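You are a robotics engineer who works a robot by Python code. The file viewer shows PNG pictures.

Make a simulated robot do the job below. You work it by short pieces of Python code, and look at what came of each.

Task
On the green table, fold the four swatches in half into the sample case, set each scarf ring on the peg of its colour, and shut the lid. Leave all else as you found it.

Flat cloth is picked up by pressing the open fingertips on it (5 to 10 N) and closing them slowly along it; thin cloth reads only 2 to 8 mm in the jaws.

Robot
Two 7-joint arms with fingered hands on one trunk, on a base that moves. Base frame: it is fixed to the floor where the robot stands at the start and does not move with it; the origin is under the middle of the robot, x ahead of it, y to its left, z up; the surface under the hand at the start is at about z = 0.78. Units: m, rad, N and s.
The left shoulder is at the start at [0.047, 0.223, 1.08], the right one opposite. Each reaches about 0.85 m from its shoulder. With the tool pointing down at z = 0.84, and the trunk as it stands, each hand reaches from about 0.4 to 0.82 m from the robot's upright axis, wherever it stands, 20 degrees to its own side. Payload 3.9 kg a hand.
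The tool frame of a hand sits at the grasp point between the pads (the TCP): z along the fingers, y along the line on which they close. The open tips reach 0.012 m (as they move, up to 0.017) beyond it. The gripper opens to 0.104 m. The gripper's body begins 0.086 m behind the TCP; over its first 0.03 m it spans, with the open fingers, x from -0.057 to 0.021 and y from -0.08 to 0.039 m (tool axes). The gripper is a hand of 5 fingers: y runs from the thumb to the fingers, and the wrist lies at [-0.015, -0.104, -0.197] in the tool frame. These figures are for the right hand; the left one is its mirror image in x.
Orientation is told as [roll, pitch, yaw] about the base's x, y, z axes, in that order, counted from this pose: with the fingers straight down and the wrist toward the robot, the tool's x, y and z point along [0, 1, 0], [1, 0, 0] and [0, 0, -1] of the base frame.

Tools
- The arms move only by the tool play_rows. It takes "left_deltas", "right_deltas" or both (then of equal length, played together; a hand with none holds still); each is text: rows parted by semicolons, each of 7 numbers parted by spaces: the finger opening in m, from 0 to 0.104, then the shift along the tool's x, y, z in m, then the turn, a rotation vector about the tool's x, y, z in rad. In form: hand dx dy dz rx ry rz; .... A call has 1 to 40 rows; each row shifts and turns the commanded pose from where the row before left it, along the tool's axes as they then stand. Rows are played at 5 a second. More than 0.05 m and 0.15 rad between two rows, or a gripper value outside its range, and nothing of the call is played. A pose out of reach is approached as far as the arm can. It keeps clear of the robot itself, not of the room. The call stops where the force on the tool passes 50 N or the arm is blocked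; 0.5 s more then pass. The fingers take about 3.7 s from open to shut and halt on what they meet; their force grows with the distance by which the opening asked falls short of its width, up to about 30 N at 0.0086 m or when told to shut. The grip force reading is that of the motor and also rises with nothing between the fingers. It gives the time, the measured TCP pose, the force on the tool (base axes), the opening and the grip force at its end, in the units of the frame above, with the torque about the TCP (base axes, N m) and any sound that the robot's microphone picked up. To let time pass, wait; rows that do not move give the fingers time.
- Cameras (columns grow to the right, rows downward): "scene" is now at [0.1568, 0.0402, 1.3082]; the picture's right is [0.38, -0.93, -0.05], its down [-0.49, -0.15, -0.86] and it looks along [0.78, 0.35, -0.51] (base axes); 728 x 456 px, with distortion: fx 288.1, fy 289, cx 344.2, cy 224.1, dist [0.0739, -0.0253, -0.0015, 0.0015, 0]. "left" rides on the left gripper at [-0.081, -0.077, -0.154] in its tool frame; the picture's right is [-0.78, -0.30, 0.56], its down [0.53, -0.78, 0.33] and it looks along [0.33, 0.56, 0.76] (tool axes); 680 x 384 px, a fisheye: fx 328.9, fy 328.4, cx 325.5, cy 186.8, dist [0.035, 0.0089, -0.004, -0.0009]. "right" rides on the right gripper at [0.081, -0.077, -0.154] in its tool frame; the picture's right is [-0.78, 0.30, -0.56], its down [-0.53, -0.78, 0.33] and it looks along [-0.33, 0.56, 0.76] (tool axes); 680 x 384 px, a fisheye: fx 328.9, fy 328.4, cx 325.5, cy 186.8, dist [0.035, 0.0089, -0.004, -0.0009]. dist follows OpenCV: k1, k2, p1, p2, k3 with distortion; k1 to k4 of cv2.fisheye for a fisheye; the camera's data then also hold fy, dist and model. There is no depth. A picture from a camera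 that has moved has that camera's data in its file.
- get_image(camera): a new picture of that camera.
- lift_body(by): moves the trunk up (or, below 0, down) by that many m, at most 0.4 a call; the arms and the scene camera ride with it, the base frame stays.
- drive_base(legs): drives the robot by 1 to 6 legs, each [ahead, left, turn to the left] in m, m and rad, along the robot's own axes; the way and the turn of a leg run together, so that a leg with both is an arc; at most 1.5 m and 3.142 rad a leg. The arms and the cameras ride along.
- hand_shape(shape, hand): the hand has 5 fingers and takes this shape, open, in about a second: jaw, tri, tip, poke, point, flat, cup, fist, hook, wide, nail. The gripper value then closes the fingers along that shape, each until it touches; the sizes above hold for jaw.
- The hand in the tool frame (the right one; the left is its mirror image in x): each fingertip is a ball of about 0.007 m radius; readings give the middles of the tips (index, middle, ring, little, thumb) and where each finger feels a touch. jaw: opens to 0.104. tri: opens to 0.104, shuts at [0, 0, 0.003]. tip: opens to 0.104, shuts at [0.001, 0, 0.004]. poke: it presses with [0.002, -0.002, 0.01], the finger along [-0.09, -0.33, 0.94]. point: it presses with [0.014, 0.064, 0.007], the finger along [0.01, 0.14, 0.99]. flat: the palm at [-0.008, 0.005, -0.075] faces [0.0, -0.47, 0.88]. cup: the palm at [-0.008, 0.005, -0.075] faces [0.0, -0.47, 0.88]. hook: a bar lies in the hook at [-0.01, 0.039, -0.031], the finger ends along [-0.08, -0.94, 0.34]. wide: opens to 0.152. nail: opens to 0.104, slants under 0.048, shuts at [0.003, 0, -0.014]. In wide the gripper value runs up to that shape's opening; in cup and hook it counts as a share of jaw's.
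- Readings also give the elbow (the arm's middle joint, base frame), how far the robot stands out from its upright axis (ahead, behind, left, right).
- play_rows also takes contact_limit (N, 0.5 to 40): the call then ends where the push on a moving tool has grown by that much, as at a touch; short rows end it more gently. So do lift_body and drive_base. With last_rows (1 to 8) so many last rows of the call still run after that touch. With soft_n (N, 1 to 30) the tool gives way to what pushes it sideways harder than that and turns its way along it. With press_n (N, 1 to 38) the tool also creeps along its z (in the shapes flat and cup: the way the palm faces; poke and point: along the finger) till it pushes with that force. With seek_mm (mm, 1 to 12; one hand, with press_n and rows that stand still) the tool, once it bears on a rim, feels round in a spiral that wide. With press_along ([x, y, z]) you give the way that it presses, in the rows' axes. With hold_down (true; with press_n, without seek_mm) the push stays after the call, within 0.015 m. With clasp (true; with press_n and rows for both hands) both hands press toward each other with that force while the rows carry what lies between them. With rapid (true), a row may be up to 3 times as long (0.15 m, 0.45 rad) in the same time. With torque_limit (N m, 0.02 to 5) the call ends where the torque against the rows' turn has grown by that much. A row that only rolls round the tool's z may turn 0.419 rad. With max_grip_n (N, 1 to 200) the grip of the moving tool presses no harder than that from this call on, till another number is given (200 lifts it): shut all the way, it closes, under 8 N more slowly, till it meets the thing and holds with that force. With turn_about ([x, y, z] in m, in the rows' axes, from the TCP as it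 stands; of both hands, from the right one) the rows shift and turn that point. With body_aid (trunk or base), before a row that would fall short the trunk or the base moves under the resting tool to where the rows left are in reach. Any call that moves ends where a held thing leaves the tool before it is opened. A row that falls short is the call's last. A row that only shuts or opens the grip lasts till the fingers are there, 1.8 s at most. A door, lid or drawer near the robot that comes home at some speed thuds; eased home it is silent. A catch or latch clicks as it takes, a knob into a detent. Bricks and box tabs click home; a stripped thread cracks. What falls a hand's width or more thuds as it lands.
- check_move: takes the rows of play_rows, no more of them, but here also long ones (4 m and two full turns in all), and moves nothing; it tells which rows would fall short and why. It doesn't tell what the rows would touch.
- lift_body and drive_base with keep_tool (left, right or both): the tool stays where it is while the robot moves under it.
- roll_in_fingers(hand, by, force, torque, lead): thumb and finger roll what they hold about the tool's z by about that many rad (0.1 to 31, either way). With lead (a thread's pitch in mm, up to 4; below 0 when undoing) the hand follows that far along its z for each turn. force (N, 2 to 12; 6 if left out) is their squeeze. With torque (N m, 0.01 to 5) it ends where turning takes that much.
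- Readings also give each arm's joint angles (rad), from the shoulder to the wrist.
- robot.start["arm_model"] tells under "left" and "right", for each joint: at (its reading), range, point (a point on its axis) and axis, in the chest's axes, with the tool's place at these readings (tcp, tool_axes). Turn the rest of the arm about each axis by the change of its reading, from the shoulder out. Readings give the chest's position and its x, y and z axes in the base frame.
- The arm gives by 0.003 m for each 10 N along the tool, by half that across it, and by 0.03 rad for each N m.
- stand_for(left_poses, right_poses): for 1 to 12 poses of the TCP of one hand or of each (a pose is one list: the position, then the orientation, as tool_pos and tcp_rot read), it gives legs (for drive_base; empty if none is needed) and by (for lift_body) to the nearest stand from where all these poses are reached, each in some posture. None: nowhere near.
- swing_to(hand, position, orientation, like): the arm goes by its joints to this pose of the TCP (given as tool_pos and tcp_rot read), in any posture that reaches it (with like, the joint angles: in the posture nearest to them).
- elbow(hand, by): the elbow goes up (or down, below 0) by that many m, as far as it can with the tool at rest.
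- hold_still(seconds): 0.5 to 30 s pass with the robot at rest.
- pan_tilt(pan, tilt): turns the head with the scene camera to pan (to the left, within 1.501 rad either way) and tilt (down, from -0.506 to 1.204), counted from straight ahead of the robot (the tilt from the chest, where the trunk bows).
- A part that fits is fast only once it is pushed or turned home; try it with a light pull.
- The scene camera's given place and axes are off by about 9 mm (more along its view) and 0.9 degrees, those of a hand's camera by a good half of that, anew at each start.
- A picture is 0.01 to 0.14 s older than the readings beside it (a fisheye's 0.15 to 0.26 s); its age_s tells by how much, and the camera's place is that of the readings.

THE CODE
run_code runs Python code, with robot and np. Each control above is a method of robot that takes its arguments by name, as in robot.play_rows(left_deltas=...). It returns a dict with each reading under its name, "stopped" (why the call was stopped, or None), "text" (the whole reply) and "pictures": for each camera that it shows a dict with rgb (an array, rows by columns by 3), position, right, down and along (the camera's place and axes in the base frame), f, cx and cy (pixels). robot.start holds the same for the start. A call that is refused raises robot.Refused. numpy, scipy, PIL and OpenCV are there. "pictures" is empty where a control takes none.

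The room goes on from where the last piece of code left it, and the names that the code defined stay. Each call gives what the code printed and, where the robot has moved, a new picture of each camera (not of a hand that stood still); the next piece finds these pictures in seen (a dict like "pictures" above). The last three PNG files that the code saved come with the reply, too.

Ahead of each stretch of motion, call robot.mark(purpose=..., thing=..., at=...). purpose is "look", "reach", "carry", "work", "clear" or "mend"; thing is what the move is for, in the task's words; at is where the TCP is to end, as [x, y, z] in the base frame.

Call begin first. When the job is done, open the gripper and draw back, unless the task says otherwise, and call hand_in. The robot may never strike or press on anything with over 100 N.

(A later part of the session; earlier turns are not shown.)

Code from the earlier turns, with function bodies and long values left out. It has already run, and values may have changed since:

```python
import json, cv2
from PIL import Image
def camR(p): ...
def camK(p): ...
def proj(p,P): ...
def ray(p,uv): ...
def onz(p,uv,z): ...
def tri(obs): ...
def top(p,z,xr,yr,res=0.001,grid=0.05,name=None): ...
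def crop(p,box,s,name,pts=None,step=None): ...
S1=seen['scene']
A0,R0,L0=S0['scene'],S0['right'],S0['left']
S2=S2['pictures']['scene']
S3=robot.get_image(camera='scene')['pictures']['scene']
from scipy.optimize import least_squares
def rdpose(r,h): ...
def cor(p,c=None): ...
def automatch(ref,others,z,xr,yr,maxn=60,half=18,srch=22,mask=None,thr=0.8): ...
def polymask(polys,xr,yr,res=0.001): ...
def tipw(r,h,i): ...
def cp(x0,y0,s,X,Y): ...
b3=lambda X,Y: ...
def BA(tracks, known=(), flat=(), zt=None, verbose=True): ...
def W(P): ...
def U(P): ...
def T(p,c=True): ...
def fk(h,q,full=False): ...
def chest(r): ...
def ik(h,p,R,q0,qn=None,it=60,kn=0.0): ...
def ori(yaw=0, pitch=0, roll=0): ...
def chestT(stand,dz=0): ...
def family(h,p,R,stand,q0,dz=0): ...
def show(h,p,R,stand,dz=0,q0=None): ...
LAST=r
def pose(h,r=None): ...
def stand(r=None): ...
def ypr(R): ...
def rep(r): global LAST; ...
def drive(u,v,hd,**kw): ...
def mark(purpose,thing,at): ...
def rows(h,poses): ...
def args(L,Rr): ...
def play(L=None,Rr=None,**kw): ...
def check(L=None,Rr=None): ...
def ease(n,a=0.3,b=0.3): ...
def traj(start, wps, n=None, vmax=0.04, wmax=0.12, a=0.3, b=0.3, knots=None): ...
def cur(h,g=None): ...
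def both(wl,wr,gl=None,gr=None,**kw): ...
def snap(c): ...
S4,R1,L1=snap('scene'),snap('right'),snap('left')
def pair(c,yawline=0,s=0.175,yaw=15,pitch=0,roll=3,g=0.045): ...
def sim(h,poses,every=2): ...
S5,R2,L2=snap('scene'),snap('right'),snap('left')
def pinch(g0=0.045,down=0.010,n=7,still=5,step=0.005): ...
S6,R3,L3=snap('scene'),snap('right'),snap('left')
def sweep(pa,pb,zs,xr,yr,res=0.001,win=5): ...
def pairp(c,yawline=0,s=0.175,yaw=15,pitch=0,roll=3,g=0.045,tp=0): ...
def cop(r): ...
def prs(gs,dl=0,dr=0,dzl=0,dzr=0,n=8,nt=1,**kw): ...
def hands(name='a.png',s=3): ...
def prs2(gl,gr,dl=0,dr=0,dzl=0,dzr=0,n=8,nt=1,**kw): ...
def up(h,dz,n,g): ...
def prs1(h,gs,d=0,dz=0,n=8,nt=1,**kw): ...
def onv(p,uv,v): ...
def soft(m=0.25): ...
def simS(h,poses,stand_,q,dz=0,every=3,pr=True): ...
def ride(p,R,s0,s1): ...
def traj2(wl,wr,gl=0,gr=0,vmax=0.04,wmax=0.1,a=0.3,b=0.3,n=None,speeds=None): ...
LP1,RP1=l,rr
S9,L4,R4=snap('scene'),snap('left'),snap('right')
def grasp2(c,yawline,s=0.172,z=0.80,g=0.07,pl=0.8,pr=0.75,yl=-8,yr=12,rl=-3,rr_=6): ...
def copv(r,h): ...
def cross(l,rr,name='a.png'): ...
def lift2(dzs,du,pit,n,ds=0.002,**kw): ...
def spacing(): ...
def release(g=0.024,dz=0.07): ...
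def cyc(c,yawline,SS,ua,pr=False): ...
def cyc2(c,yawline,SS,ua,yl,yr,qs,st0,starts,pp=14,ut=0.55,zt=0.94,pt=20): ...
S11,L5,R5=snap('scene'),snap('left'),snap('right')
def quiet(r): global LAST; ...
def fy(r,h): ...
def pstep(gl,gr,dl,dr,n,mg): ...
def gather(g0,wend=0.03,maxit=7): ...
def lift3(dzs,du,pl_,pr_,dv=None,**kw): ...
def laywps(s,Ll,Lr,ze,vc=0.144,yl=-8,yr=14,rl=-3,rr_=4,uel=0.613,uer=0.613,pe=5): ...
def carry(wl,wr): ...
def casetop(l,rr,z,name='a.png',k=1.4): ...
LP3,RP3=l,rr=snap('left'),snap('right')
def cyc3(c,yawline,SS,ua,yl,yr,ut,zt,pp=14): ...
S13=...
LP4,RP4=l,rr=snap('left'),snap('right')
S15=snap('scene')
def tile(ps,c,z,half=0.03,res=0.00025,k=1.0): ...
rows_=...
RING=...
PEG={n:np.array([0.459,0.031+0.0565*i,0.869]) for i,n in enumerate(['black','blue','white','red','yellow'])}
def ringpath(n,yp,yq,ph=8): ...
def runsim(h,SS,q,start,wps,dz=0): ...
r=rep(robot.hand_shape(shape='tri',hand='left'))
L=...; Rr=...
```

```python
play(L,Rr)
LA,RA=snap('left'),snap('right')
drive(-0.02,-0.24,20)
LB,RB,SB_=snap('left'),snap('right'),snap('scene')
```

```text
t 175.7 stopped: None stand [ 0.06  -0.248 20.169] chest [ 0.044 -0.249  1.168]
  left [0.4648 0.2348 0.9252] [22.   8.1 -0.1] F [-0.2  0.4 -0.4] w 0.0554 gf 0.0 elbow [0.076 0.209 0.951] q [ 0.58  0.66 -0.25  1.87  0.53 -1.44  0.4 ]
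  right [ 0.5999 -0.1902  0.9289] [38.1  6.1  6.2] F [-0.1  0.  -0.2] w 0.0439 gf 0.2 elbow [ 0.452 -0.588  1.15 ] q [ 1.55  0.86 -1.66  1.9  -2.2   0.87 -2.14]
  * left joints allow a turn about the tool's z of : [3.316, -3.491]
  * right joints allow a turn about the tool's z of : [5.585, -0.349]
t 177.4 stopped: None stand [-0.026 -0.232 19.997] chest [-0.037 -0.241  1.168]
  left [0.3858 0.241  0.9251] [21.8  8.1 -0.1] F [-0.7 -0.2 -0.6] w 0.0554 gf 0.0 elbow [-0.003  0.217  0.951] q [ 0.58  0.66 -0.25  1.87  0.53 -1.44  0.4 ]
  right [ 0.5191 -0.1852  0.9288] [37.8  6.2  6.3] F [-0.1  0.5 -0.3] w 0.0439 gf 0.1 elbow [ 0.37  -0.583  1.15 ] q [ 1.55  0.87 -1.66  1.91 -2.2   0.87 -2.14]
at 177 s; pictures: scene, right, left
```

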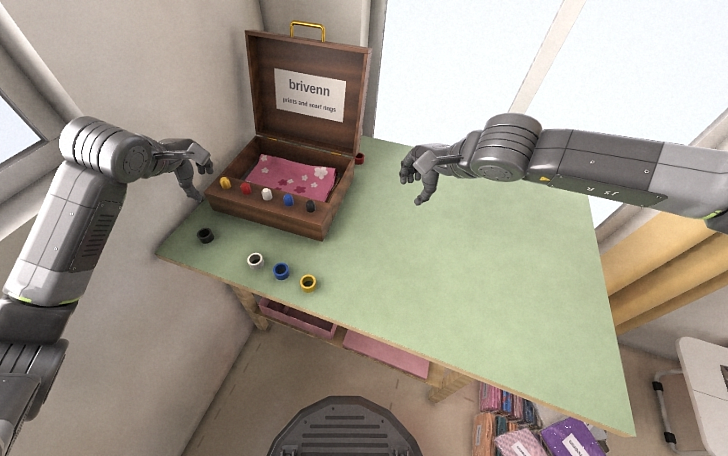

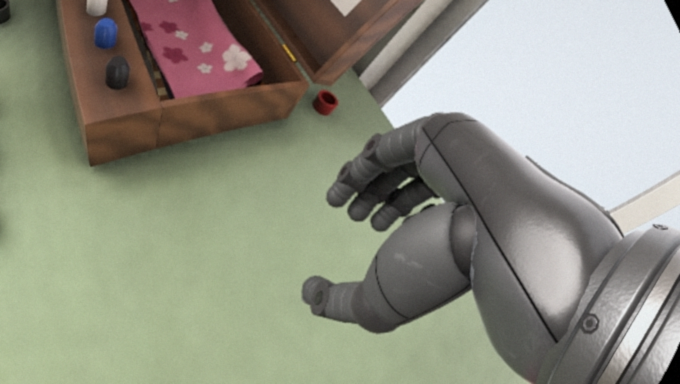

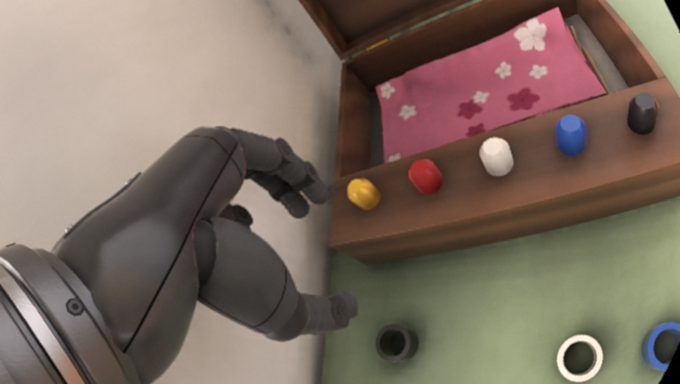

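```python
from scipy.spatial import ConvexHull
from scipy.ndimage import map_coordinates
ANG=np.linspace(0,2*np.pi,48,endpoint=False)
def circ(c,r,z): return np.c_[c[0]+r*np.cos(ANG),c[1]+r*np.sin(ANG),np.full(len(ANG),z)]
def outline(q,P):
    uv=proj(q,P); h=ConvexHull(uv).vertices; return h,uv
def samp(im,xy): return np.stack([map_coordinates(im[...,k],[xy[...,1],xy[...,0]],order=1,mode='nearest') for k in range(3)],-1)
def edges(p,uv,nrm,rng=3.0,thr=4):
    if '_f' not in p: p['_f']=cv2.GaussianBlur((p['rgb'].astype(np.float32)/255)**0.8*255,(0,0),0.6)
    t=np.arange(-rng-1,rng+1.01,0.25); S=samp(p['_f'],uv[:,None]+t[None,:,None]*nrm[:,None])
    G=np.linalg.norm(S[:,4:]-S[:,:-4],axis=2); tt=t[2:-2]; k=G.argmax(1); g=G.max(1)
    off=np.array([np.sum(tt[max(j-3,0):j+4]*G[i,max(j-3,0):j+4]**4)/np.sum(G[i,max(j-3,0):j+4]**4+1e-9) for i,j in enumerate(k)])
    H,Wd=p['rgb'].shape[:2]
    ok=(g>thr)&(k>1)&(k<len(tt)-2)&(uv[:,0]>4)&(uv[:,0]<Wd-5)&(uv[:,1]>4)&(uv[:,1]<H-5)
    return off,ok,g
def fitshape(model,x0,views,prior=None,rngs=(5,3,2,1.5),verbose=True):
    # model(x)-> list of (points, kind) ; kind 'hull' or 'loop'
    x=np.array(x0,float); x00=x.copy(); Q=[T(p) for p in views]
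    for rng in rngs:
        obs=[]
        for vi,(p,q) in enumerate(zip(views,Q)):
            for mi,(P,kind) in enumerate(model(x)):
                uv=proj(q,P)
                if uv.min()<-1000: continue
                idx=ConvexHull(uv).vertices if kind=='hull' else np.arange(len(P))
                u=uv[idx]; tn=np.roll(u,-1,0)-np.roll(u,1,0); tn/=np.linalg.norm(tn,axis=1)[:,None]+1e-9; nr=np.c_[tn[:,1],-tn[:,0]]
                off,ok,g=edges(p,u,nr,rng)
                if ok.sum()>5: obs.append((vi,mi,idx[ok],(u+off[:,None]*nr)[ok],nr[ok],np.minimum(g[ok]/20,1)))
        def f(x):
            M=model(x); r=[np.sum((proj(Q[vi],M[mi][0][ix])-e)*nr,1)*w for vi,mi,ix,e,nr,w in obs]
            if prior is not None: r.append((x-x00)/np.array(prior))
            return np.concatenate(r)
        s=least_squares(f,x,loss='soft_l1',f_scale=0.4,x_scale=0.001); x=s.x
    if verbose: print('fit',x.round(4),'med px',np.median(abs(s.fun)).round(2),'n',len(s.fun))
    return x
def pegP(c,R=0.011,r=0.007,z0=0.848,z1=0.860,z2=0.870): return np.vstack([circ(c,R,z0),circ(c,R,z1),circ(c,r,z2)])
def ringM(x): return [(np.vstack([circ(x,x[3],0.780),circ(x,x[3],x[2])]),'hull'),(circ(x,x[4],x[2]),'loop')]
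def overlay(p,items,box=None,s=4,k=1.0):
    q=T(p); UV=[proj(q,P) for P,_ in items]
    if box is None:
        a=np.vstack(UV); c=a.mean(0); hw=int(max(np.ptp(a[:,0]),np.ptp(a[:,1]))/2+12); box=(int(c[0])-hw,int(c[1])-hw,int(c[0])+hw,int(c[1])+hw); s=280/(2*hw)
    x0,y0,x1,y1=box; im=cv2.copyMakeBorder(p['rgb'],200,200,200,200,cv2.BORDER_CONSTANT)[y0+200:y1+200,x0+200:x1+200]
    im=cv2.resize(np.clip(im*k,0,255).astype(np.uint8),(int(round((x1-x0)*s)),int(round((y1-y0)*s))),interpolation=cv2.INTER_CUBIC)
    for uv,(P,kind) in zip(UV,items):
        u=uv[ConvexHull(uv).vertices] if kind=='hull' else uv
        cv2.polylines(im,[np.round(((u-[x0,y0]+0.5)*s-0.5)*8).astype(np.int32)],True,(0,255,0),1,cv2.LINE_AA,3)
    return im
names=['black','blue','white','red','yellow']
def pegsM(x):
    return [(pegP(x[2*i:2*i+2],x[10+i],x[10+i]-x[15],x[16],x[17],x[18]),'hull') for i in range(5)]
x0=np.r_[np.concatenate([PEG[n][:2] for n in names]),[0.010,0.011,0.011,0.011,0.011],0.004,0.848,0.860,0.869]
Image.fromarray(np.vstack([overlay(LB,pegsM(x0),(330,80,680,230),4,1.3),overlay(LA,pegsM(x0),(330,150,680,340),4,1.3)])).save('a.png')
xp=fitshape(pegsM,x0,[LA,LB],prior=[0.01]*10+[0.002]*5+[0.001,0.003,0.003,0.003],rngs=(7,5,3,2,1.5))
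Image.fromarray(np.vstack([overlay(LB,pegsM(xp),(330,80,680,230),4,1.3),overlay(LA,pegsM(xp),(330,150,680,340),4,1.3)])).save('b.png')
```

```text
fit [0.4601 0.0319 0.4594 0.0872 0.4583 0.1433 0.4572 0.1991 0.4561 0.2549 0.0103 0.0108 0.011  0.0109 0.0107 0.004  0.8519 0.8686 0.8754] med px 0.23 n 491
at 177 s; pictures: a.png, b.png
```

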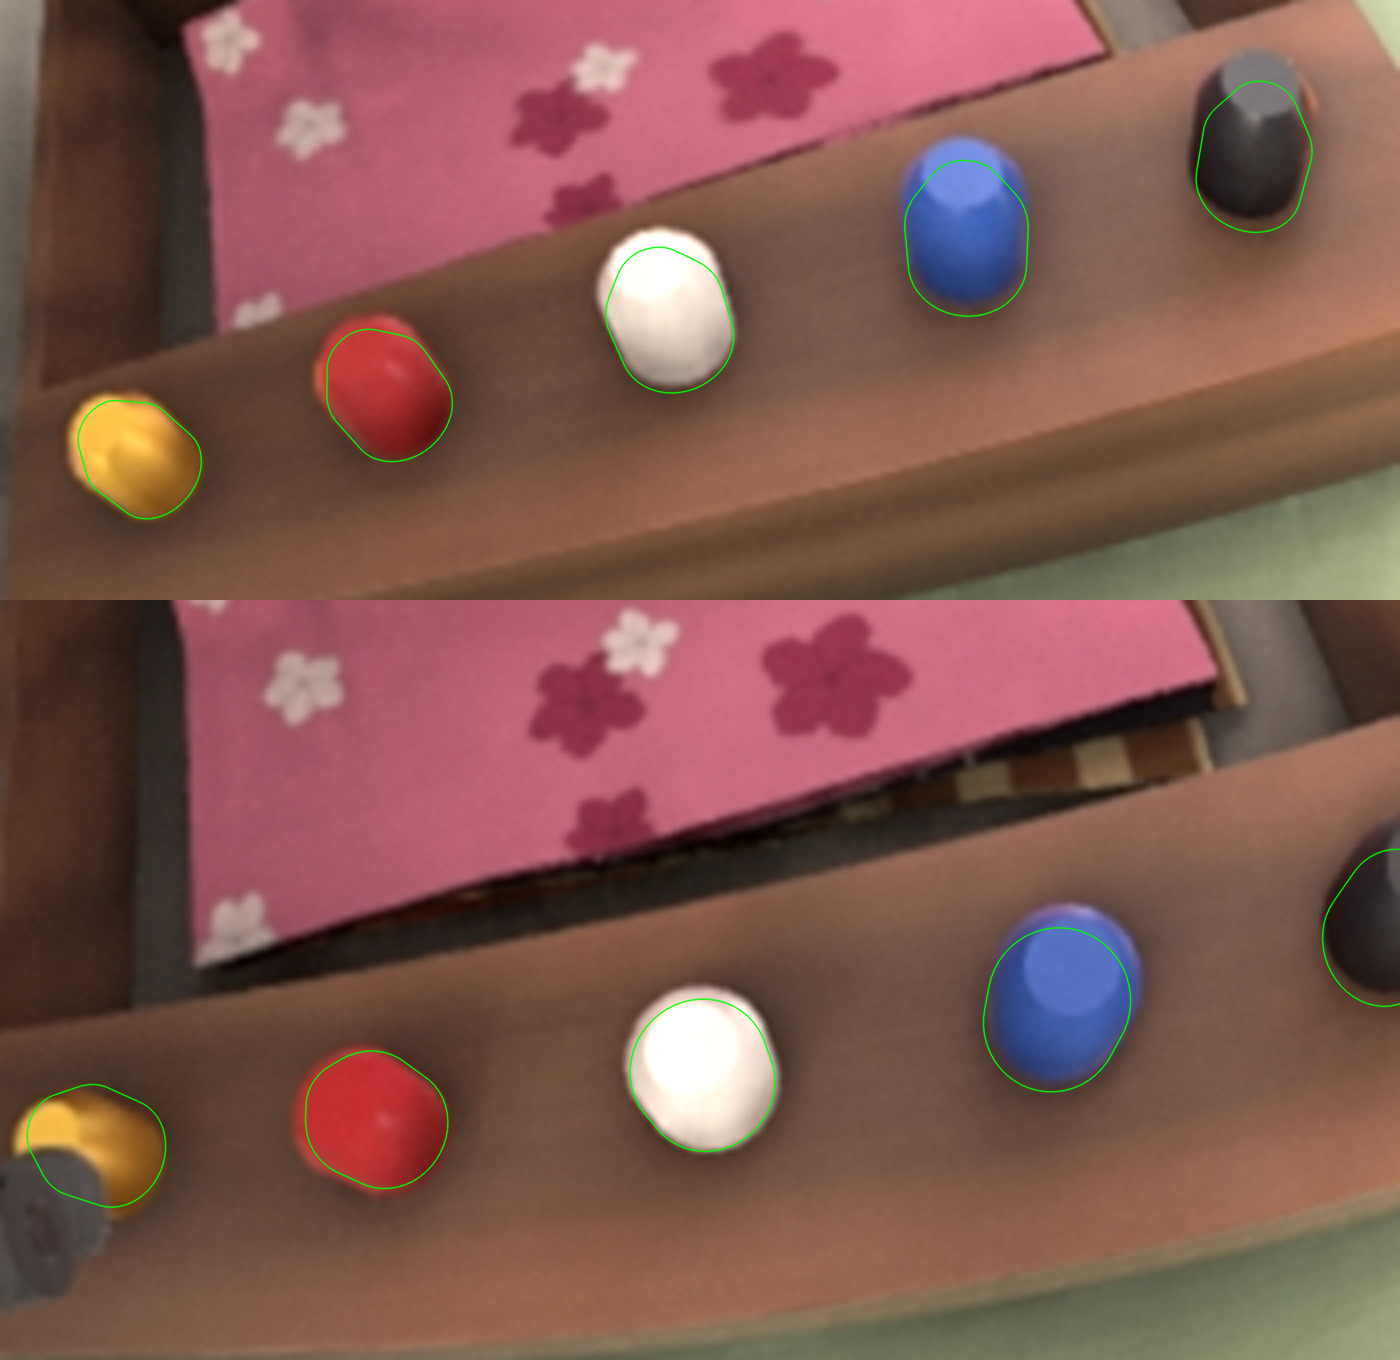

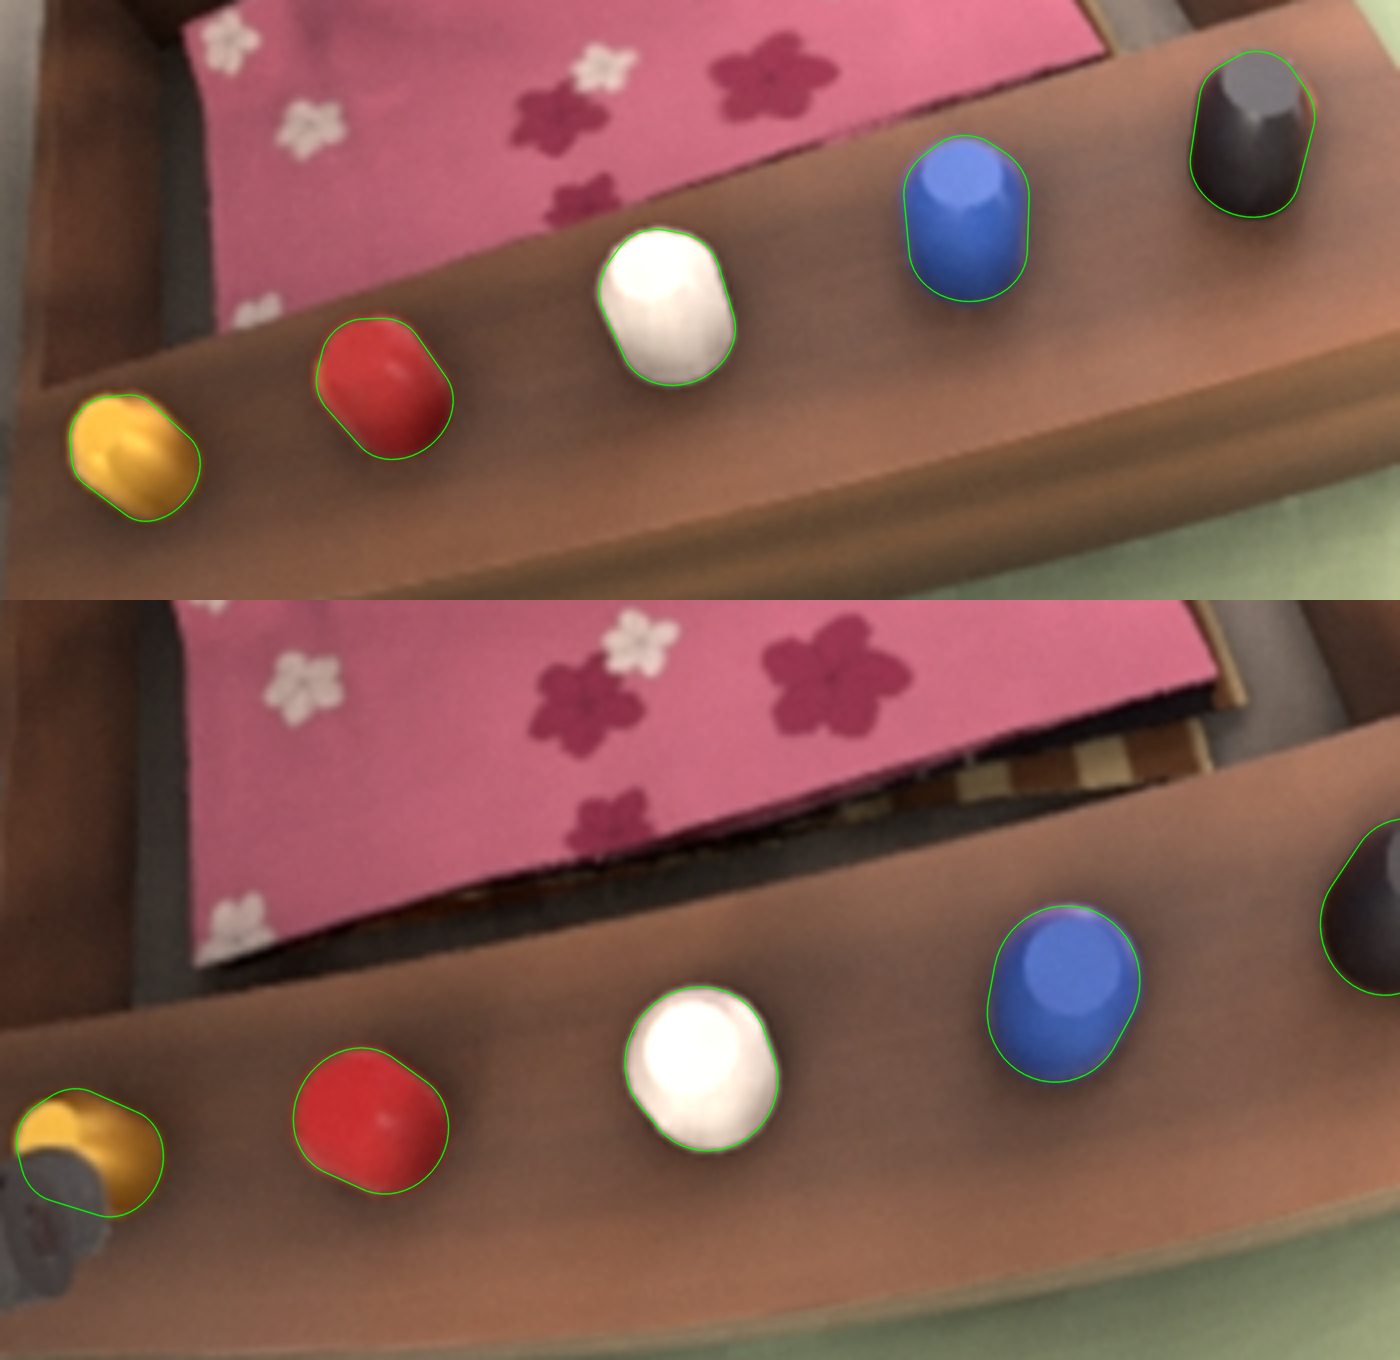

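```python
pri=[0.01]*10+[0.002]*5+[0.001,0.003,0.003,0.003]
for vs in([LA,LB,RA,RB,SB_],[LA,LP4,RP4],[LB,RB],[LA,RA]):
    fitshape(pegsM,xp,vs,prior=pri,rngs=(4,3,2,1.5))
RF={}
for n,vs in(('black',[LB,A0,S1,S2,S15,SB_]),('white',[LB,R0,S1,S2,S3,S15,SB_]),('blue',[R0,R1,S1,S2,S3,S15,SB_]),('yellow',[R0,R1,S1,S2,S3,S15,SB_]),('red',[R4,RA,RB,S11,S13])):
    print(n); RF[n]=fitshape(ringM,[*RING[n],0.0168,0.0118],vs,prior=[0.01,0.01,0.005,0.002,0.002],rngs=(3,2,1.5))
Image.fromarray(np.hstack([overlay(LB,ringM(RF['black']),k=2),overlay(LB,ringM(RF['white'])),overlay(LB,ringM(RF['blue'])),overlay(RA,ringM(RF['red'])),overlay(RB,ringM(RF['red']))])).save('a.png')
Image.fromarray(np.vstack([overlay(RB,pegsM(xp),(0,0,350,200),4,1.3),overlay(SB_,pegsM(xp),(200,160,340,230),10,1.3)])).save('b.png')
```

```text
fit [0.4626 0.0298 0.4611 0.0862 0.46   0.1436 0.4585 0.2007 0.4585 0.2573 0.0106 0.011  0.0112 0.0111 0.0107 0.0032 0.8476 0.864  0.871 ] med px 0.41 n 950
fit [0.4611 0.0302 0.4604 0.0862 0.4594 0.1429 0.4579 0.2003 0.4563 0.2567 0.0106 0.011  0.0112 0.0112 0.011  0.0042 0.8492 0.865  0.8733] med px 0.22 n 344
fit [0.4633 0.0299 0.4625 0.0869 0.4615 0.1439 0.4604 0.2009 0.4592 0.2577 0.0106 0.011  0.0112 0.0111 0.011  0.0052 0.847  0.8641 0.8723] med px 0.19 n 407
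fit [0.4617 0.0292 0.4607 0.0862 0.4594 0.1436 0.4583 0.2008 0.4568 0.258  0.0106 0.0111 0.0112 0.0111 0.011  0.004  0.8469 0.8642 0.8711] med px 0.13 n 356
black
fit [0.3396 0.2554 0.801  0.0159 0.0119] med px 0.34 n 532
white
fit [0.3183 0.1059 0.8001 0.0165 0.012 ] med px 0.29 n 592
blue
fit [0.3133 0.0383 0.8035 0.0127 0.0118] med px 0.38 n 611
yellow
fit [ 0.3074 -0.0298  0.8035  0.0116  0.0118] med px 0.2 n 606
red
fit [ 0.7431 -0.0007  0.8047  0.0118  0.0115] med px 0.25 n 491
at 177 s; pictures: a.png, b.png
```

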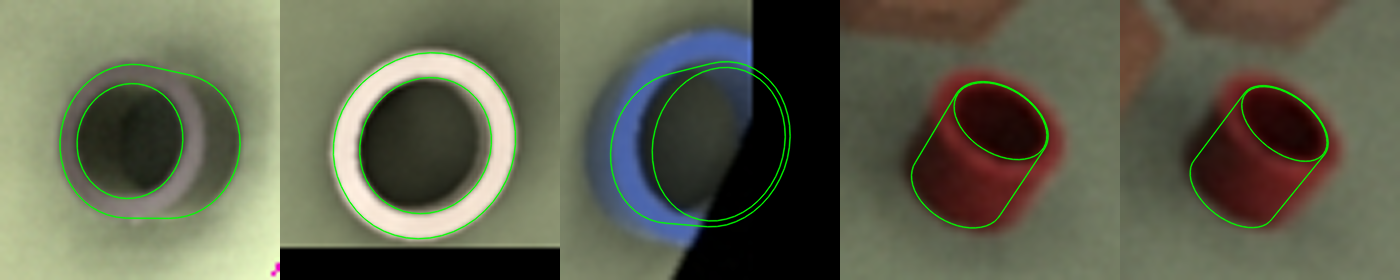

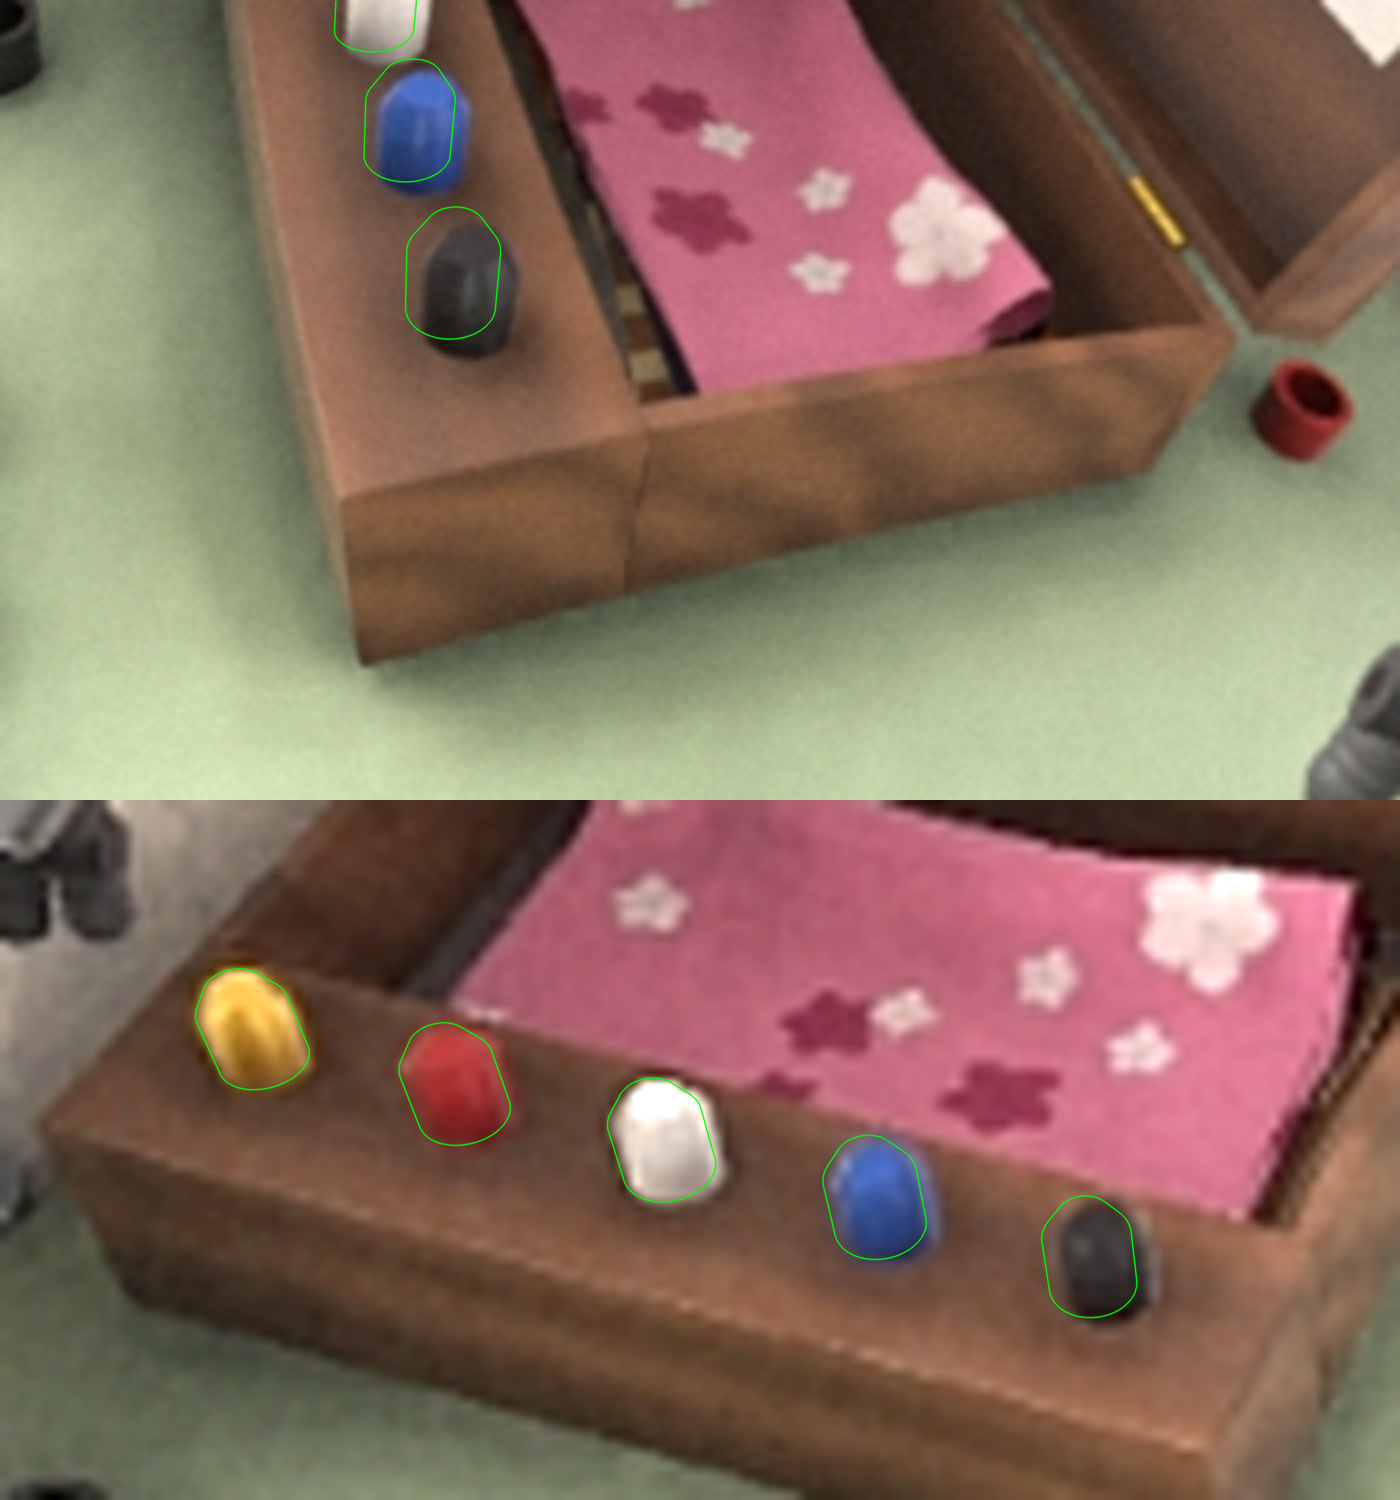

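```python
for n,c in zip(names,[(0.4633,0.0299),(0.4625,0.0869),(0.4615,0.1439),(0.4604,0.2009),(0.4592,0.2577)]): PEG[n]=np.array([*c,0.872])
for n,vs in(('black',[LB,RB,SB_]),('black',[A0,S1,S2,S15]),('white',[LB,SB_]),('blue',[LB,SB_]),('blue',[R0,R1,S1,S2,S3,S15]),('yellow',[SB_]),('yellow',[R0,R1,S1,S2,S3,S15]),('red',[R4,RA,RB,S11,S13])):
    print(n,len(vs),end=' '); x=fitshape(ringM,[*RING[n][:2],0.802,0.0167,0.012],vs,prior=[0.004,0.004,0.001,0.0001,0.0001],rngs=(2,1.5,1.2))
    if vs[-1] is SB_ or n=='red': RF[n]=x
Image.fromarray(np.hstack([overlay(LB,ringM(RF['black']),k=2),overlay(LB,ringM(RF['white'])),overlay(LB,ringM(RF['blue'])),overlay(SB_,ringM(RF['yellow'])),overlay(RB,ringM(RF['red']))])).save('a.png')
```

```text
black 3 fit [0.34   0.2556 0.8012 0.0161 0.012 ] med px 0.22 n 199
black 4 fit [0.3391 0.2549 0.8015 0.0158 0.0119] med px 0.4 n 349
white 2 fit [0.3183 0.1062 0.8014 0.0166 0.012 ] med px 0.12 n 163
blue 2 fit [0.3149 0.0399 0.8015 0.0164 0.012 ] med px 0.17 n 134
blue 6 fit [0.314  0.0388 0.8025 0.016  0.0118] med px 0.24 n 503
yellow 1 fit [ 0.309  -0.0288  0.8004  0.0167  0.012 ] med px 0.11 n 73
yellow 6 fit [ 0.3073 -0.0299  0.8031  0.0156  0.0119] med px 0.24 n 425
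red 5 fit [0.7455 0.001  0.8022 0.0143 0.0117] med px 0.33 n 447
at 177 s; pictures: a.png
```

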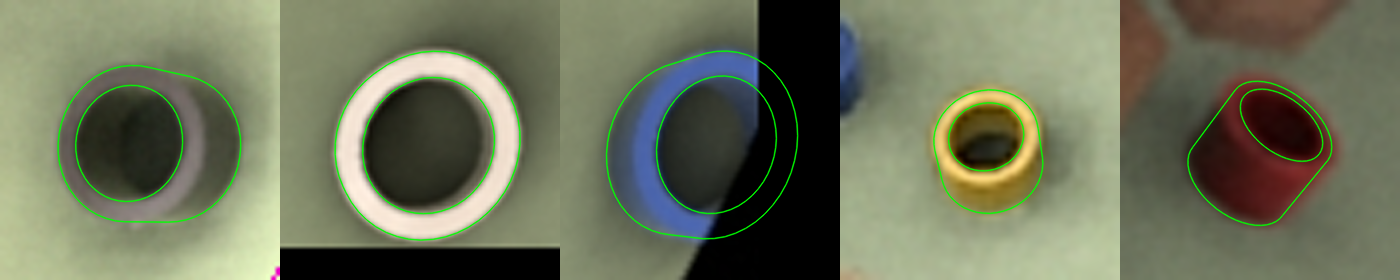

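```python
RING.update(black=(0.340,0.2556,0.8015),white=(0.3183,0.1062,0.8015),blue=(0.3149,0.0399,0.8015),yellow=(0.3088,-0.029,0.8015),red=(0.744,0.0,0.8025))
def over(c,Q,z,off=(0,0.0012,0)):
    o=Q@np.array(off); return np.array([c[0]-o[0],c[1]-o[1],z])
Q=ori(22); g=0.054
wp=[(over(RING['black'],Q,0.845)+[0.004,-0.001,0],ori(22,2),g),(over(RING['black'],Q,0.796),Q,g)]
L=traj(cur('left',g),wp,vmax=0.03,b=0.5); sim('left',L,3)
play(L)
l=snap('left')
x=fitshape(ringM,[*RING['black'],0.0163,0.012],[l],prior=[0.004,0.004,0.0003,0.0001,0.0001],rngs=(4,2,1.5))
p,R=pose('left'); print('ring in tool',R.T@(x[:3]-p),LAST['left_fingertips'])
Image.fromarray(overlay(l,ringM(x),(240,140,420,340),4,2)).save('a.png')
```

```text
left 0 [0.381 0.242 0.92 ] elbow [-0.007  0.217  0.95 ] [ 0.57  0.66 -0.24  1.86  0.53 -1.43  0.4 ] 0.0001
   left 3 [0.345 0.254 0.854] elbow [-0.048  0.214  0.938] [ 0.4   0.71 -0.21  1.84  0.56 -1.34  0.37] 0.0
   left 6 [0.339 0.255 0.8  ] elbow [-0.058  0.203  0.926] [ 0.34  0.68 -0.23  1.75  0.53 -1.24  0.34] 0.0002
   left 7 [0.339 0.255 0.796] elbow [-0.058  0.202  0.925] [ 0.34  0.68 -0.23  1.74  0.53 -1.23  0.34] 0.0
t 180.0 stopped: None stand [-0.026 -0.232 19.997] chest [-0.037 -0.241  1.168]
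  left [0.3388 0.2564 0.796 ] [22.1 -0.1 -0.1] F [-0.4  0.3 -0.5] w 0.0544 gf 0.1 elbow [-0.058  0.203  0.926] q [ 0.34  0.68 -0.23  1.75  0.53 -1.24  0.35]
  right [ 0.5191 -0.1852  0.9288] [37.8  6.2  6.3] F [-0.1 -0.3  0. ] w 0.0439 gf 0.0 elbow [ 0.37  -0.583  1.15 ] q [ 1.55  0.87 -1.66  1.9  -2.2   0.87 -2.14]
  * left joints allow a turn about the tool's z of : [2.967, -3.316]
fit [0.3388 0.2574 0.8011 0.0163 0.0123] med px 0.19 n 82
ring in tool [ 0.001   0.0003 -0.0051] [[-0.008, 0.0344, 0.0039], [0.0089, 0.0343, 0.0037], [0.0246, -0.0071, -0.0553], [0.0366, -0.0083, -0.0617], [-0.0006, -0.035, 0.0034]]
at 180 s; pictures: scene, left, a.png
```

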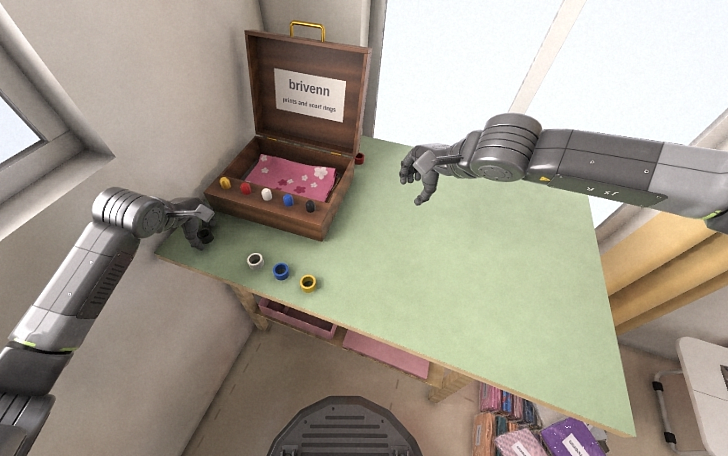

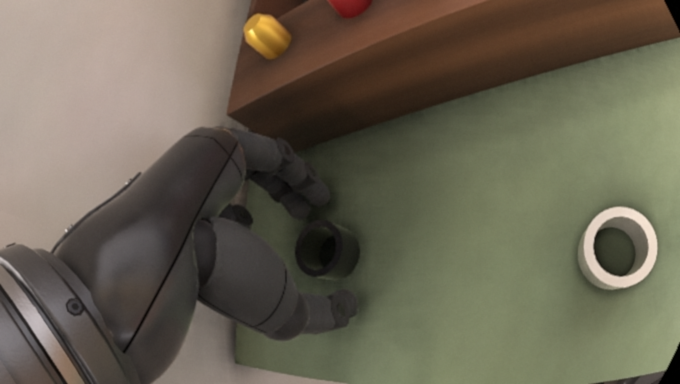

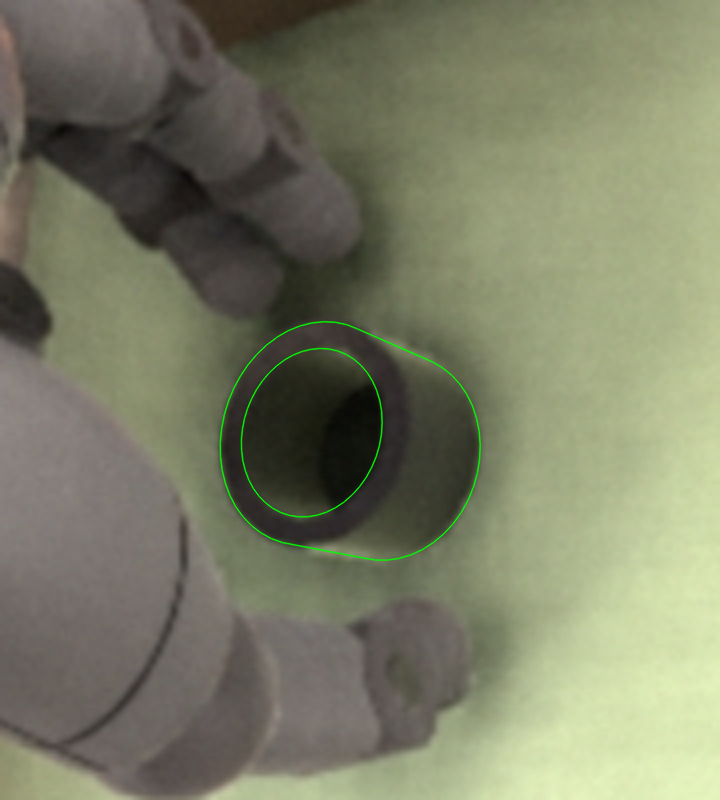

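```python
import inspect
S0=snap('scene'); L0=snap('left'); R0=snap('right')
Image.fromarray(cv2.resize(S0['rgb'],None,fx=2,fy=2,interpolation=cv2.INTER_CUBIC)).save('s.png')
Image.fromarray(cv2.resize(L0['rgb'],None,fx=2,fy=2,interpolation=cv2.INTER_CUBIC)).save('l.png')
Image.fromarray(cv2.resize(R0['rgb'],None,fx=2,fy=2,interpolation=cv2.INTER_CUBIC)).save('r.png')
```

```text
at 180 s; pictures: s.png, l.png, r.png
```

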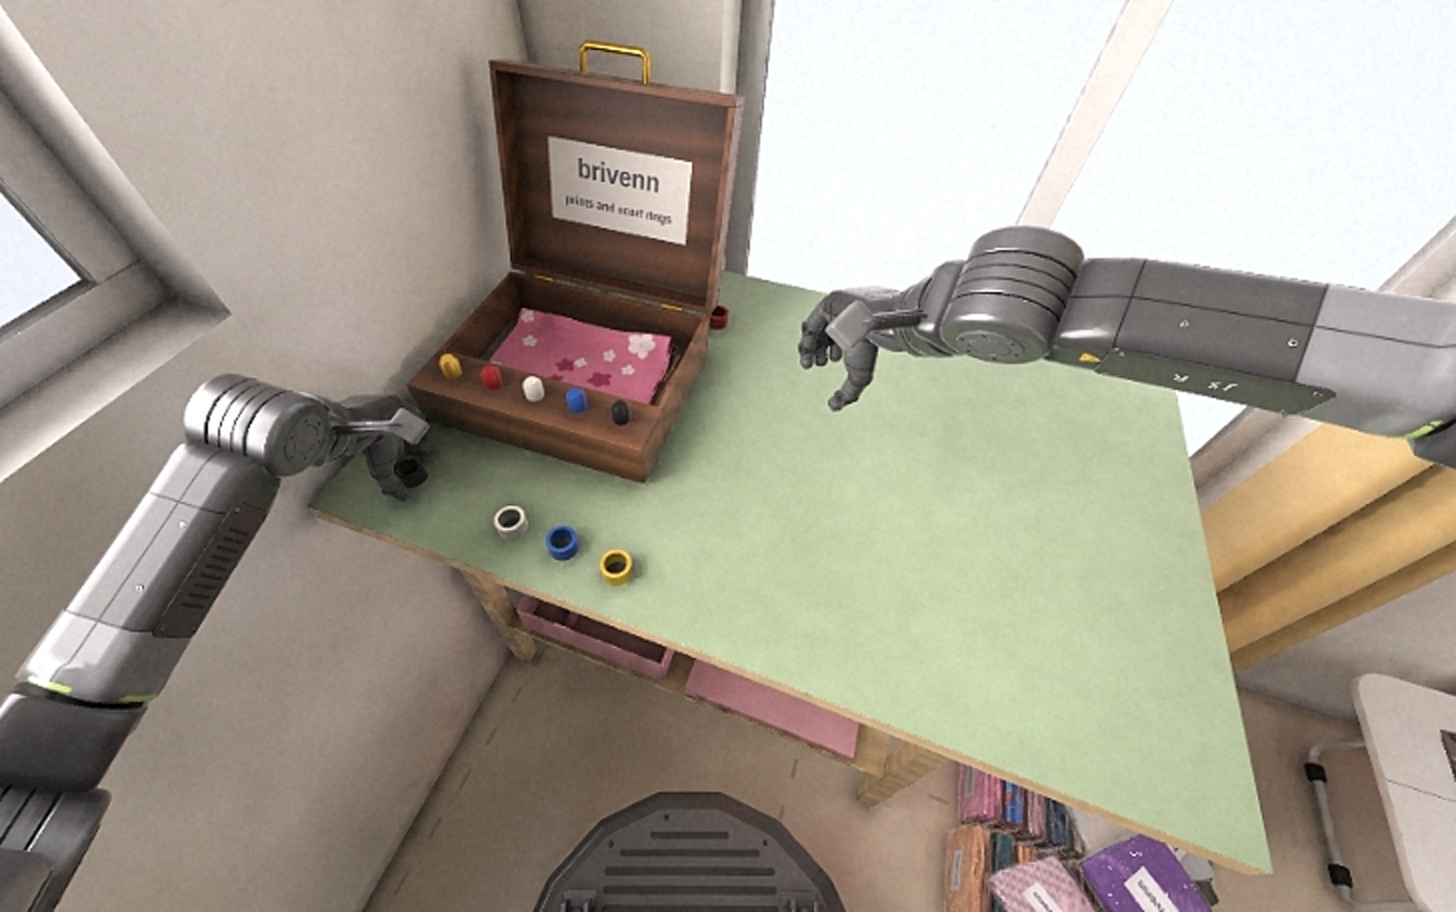

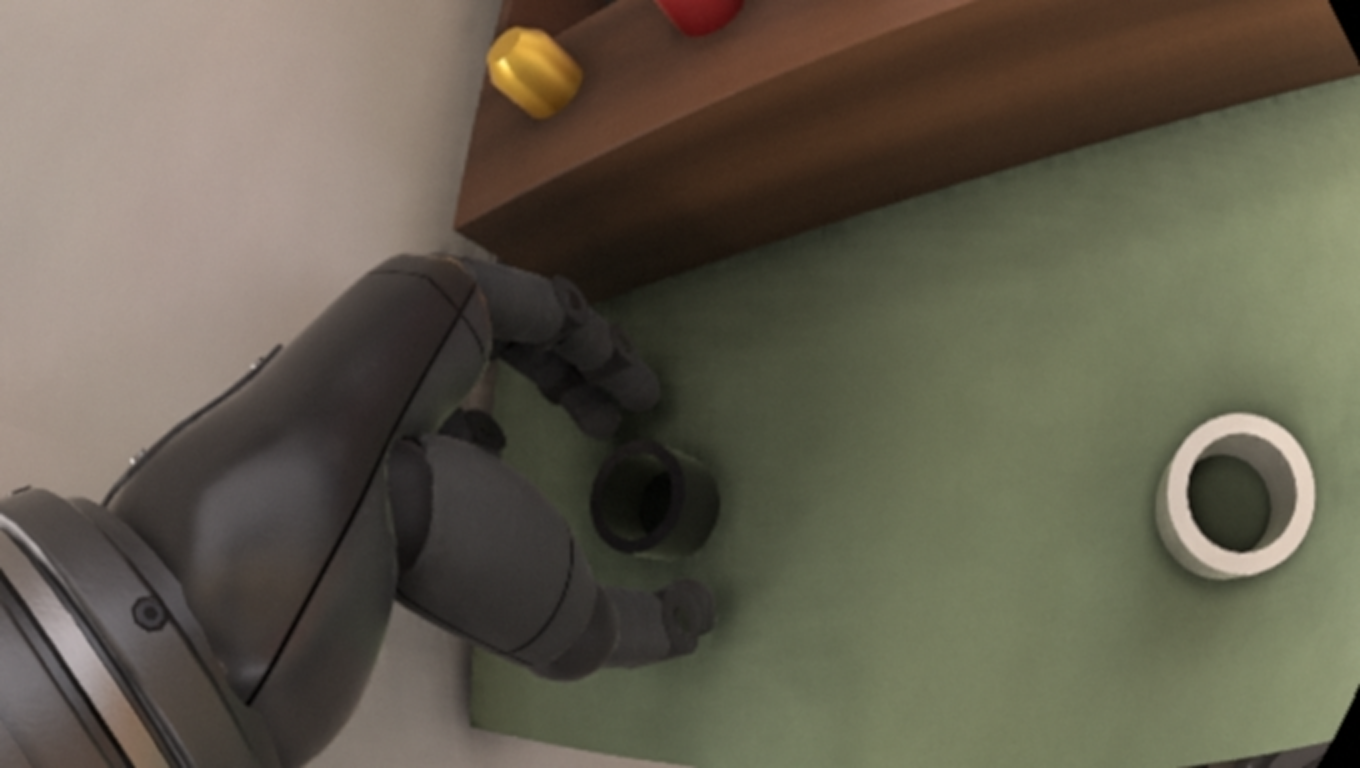

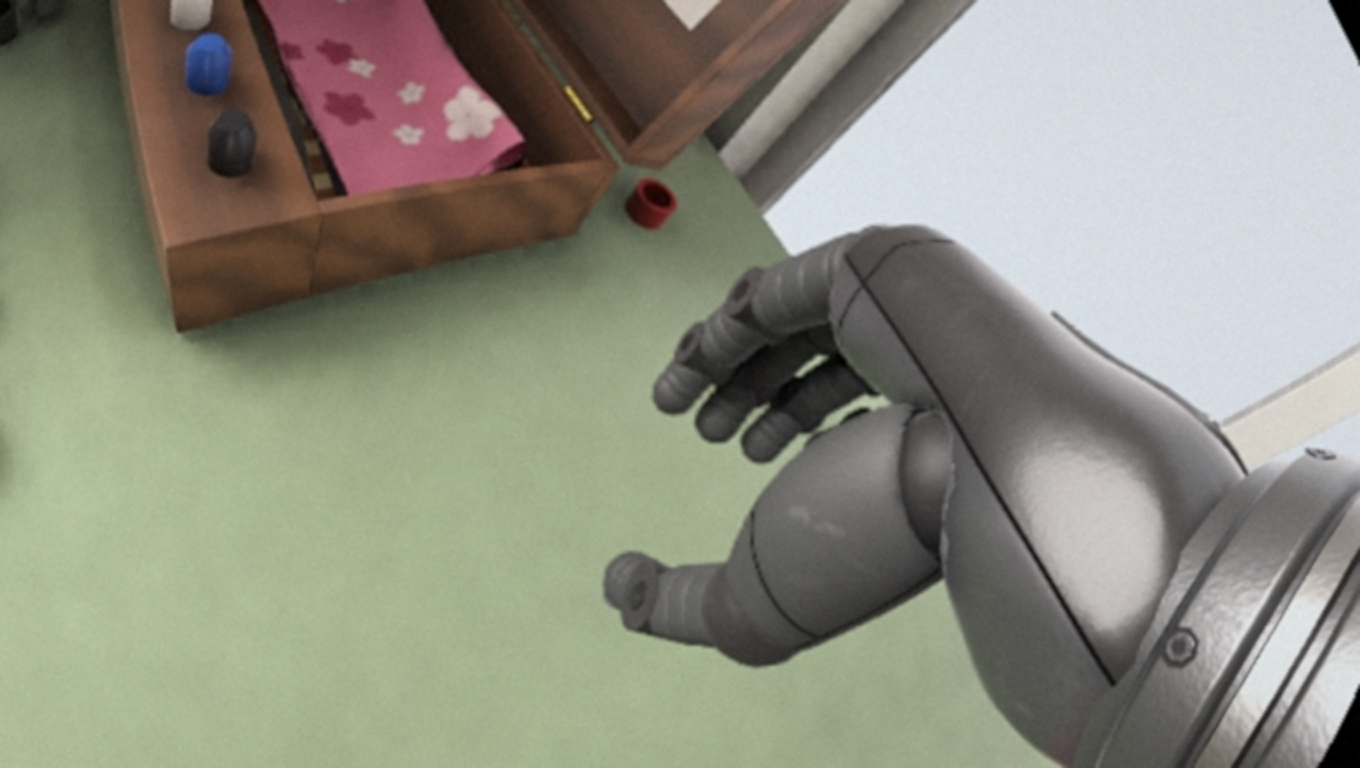

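```python
r=rep(robot.play_rows(left_deltas='0.02 0 0 0 0 0 0; 0.02 0 0 0 0 0 0',max_grip_n=6))
L1=snap('left'); crop(L1,(260,170,400,330),6,'a.png')
```

```text
t 181.5 stopped: None stand [-0.026 -0.232 19.997] chest [-0.037 -0.241  1.168]
  left [0.3388 0.2563 0.7959] [22.1 -0.1 -0.1] F [-0.4  0.4 -0.6] w 0.0271 gf 6.6 elbow [-0.058  0.203  0.926] q [ 0.34  0.68 -0.23  1.75  0.53 -1.24  0.35]
  right [ 0.5191 -0.1853  0.9288] [37.8  6.2  6.3] F [-0.1 -0.4 -0.1] w 0.0439 gf 0.0 elbow [ 0.37  -0.583  1.15 ] q [ 1.55  0.87 -1.66  1.91 -2.2   0.87 -2.14]
  * left_mean force : [-0.47, 0.27, -0.36]
  * left_touch : [[-0.0057, 0.0153, 0.0041], [0.0055, 0.0135, 0.0034], None, None, [0.0004, -0.0156, 0.0029]]
  * right_mean force : [0.02, -0.28, -0.09]
  * left joints allow a turn about the tool's z of : [2.967, -3.316]
at 182 s; pictures: scene, left, a.png
```

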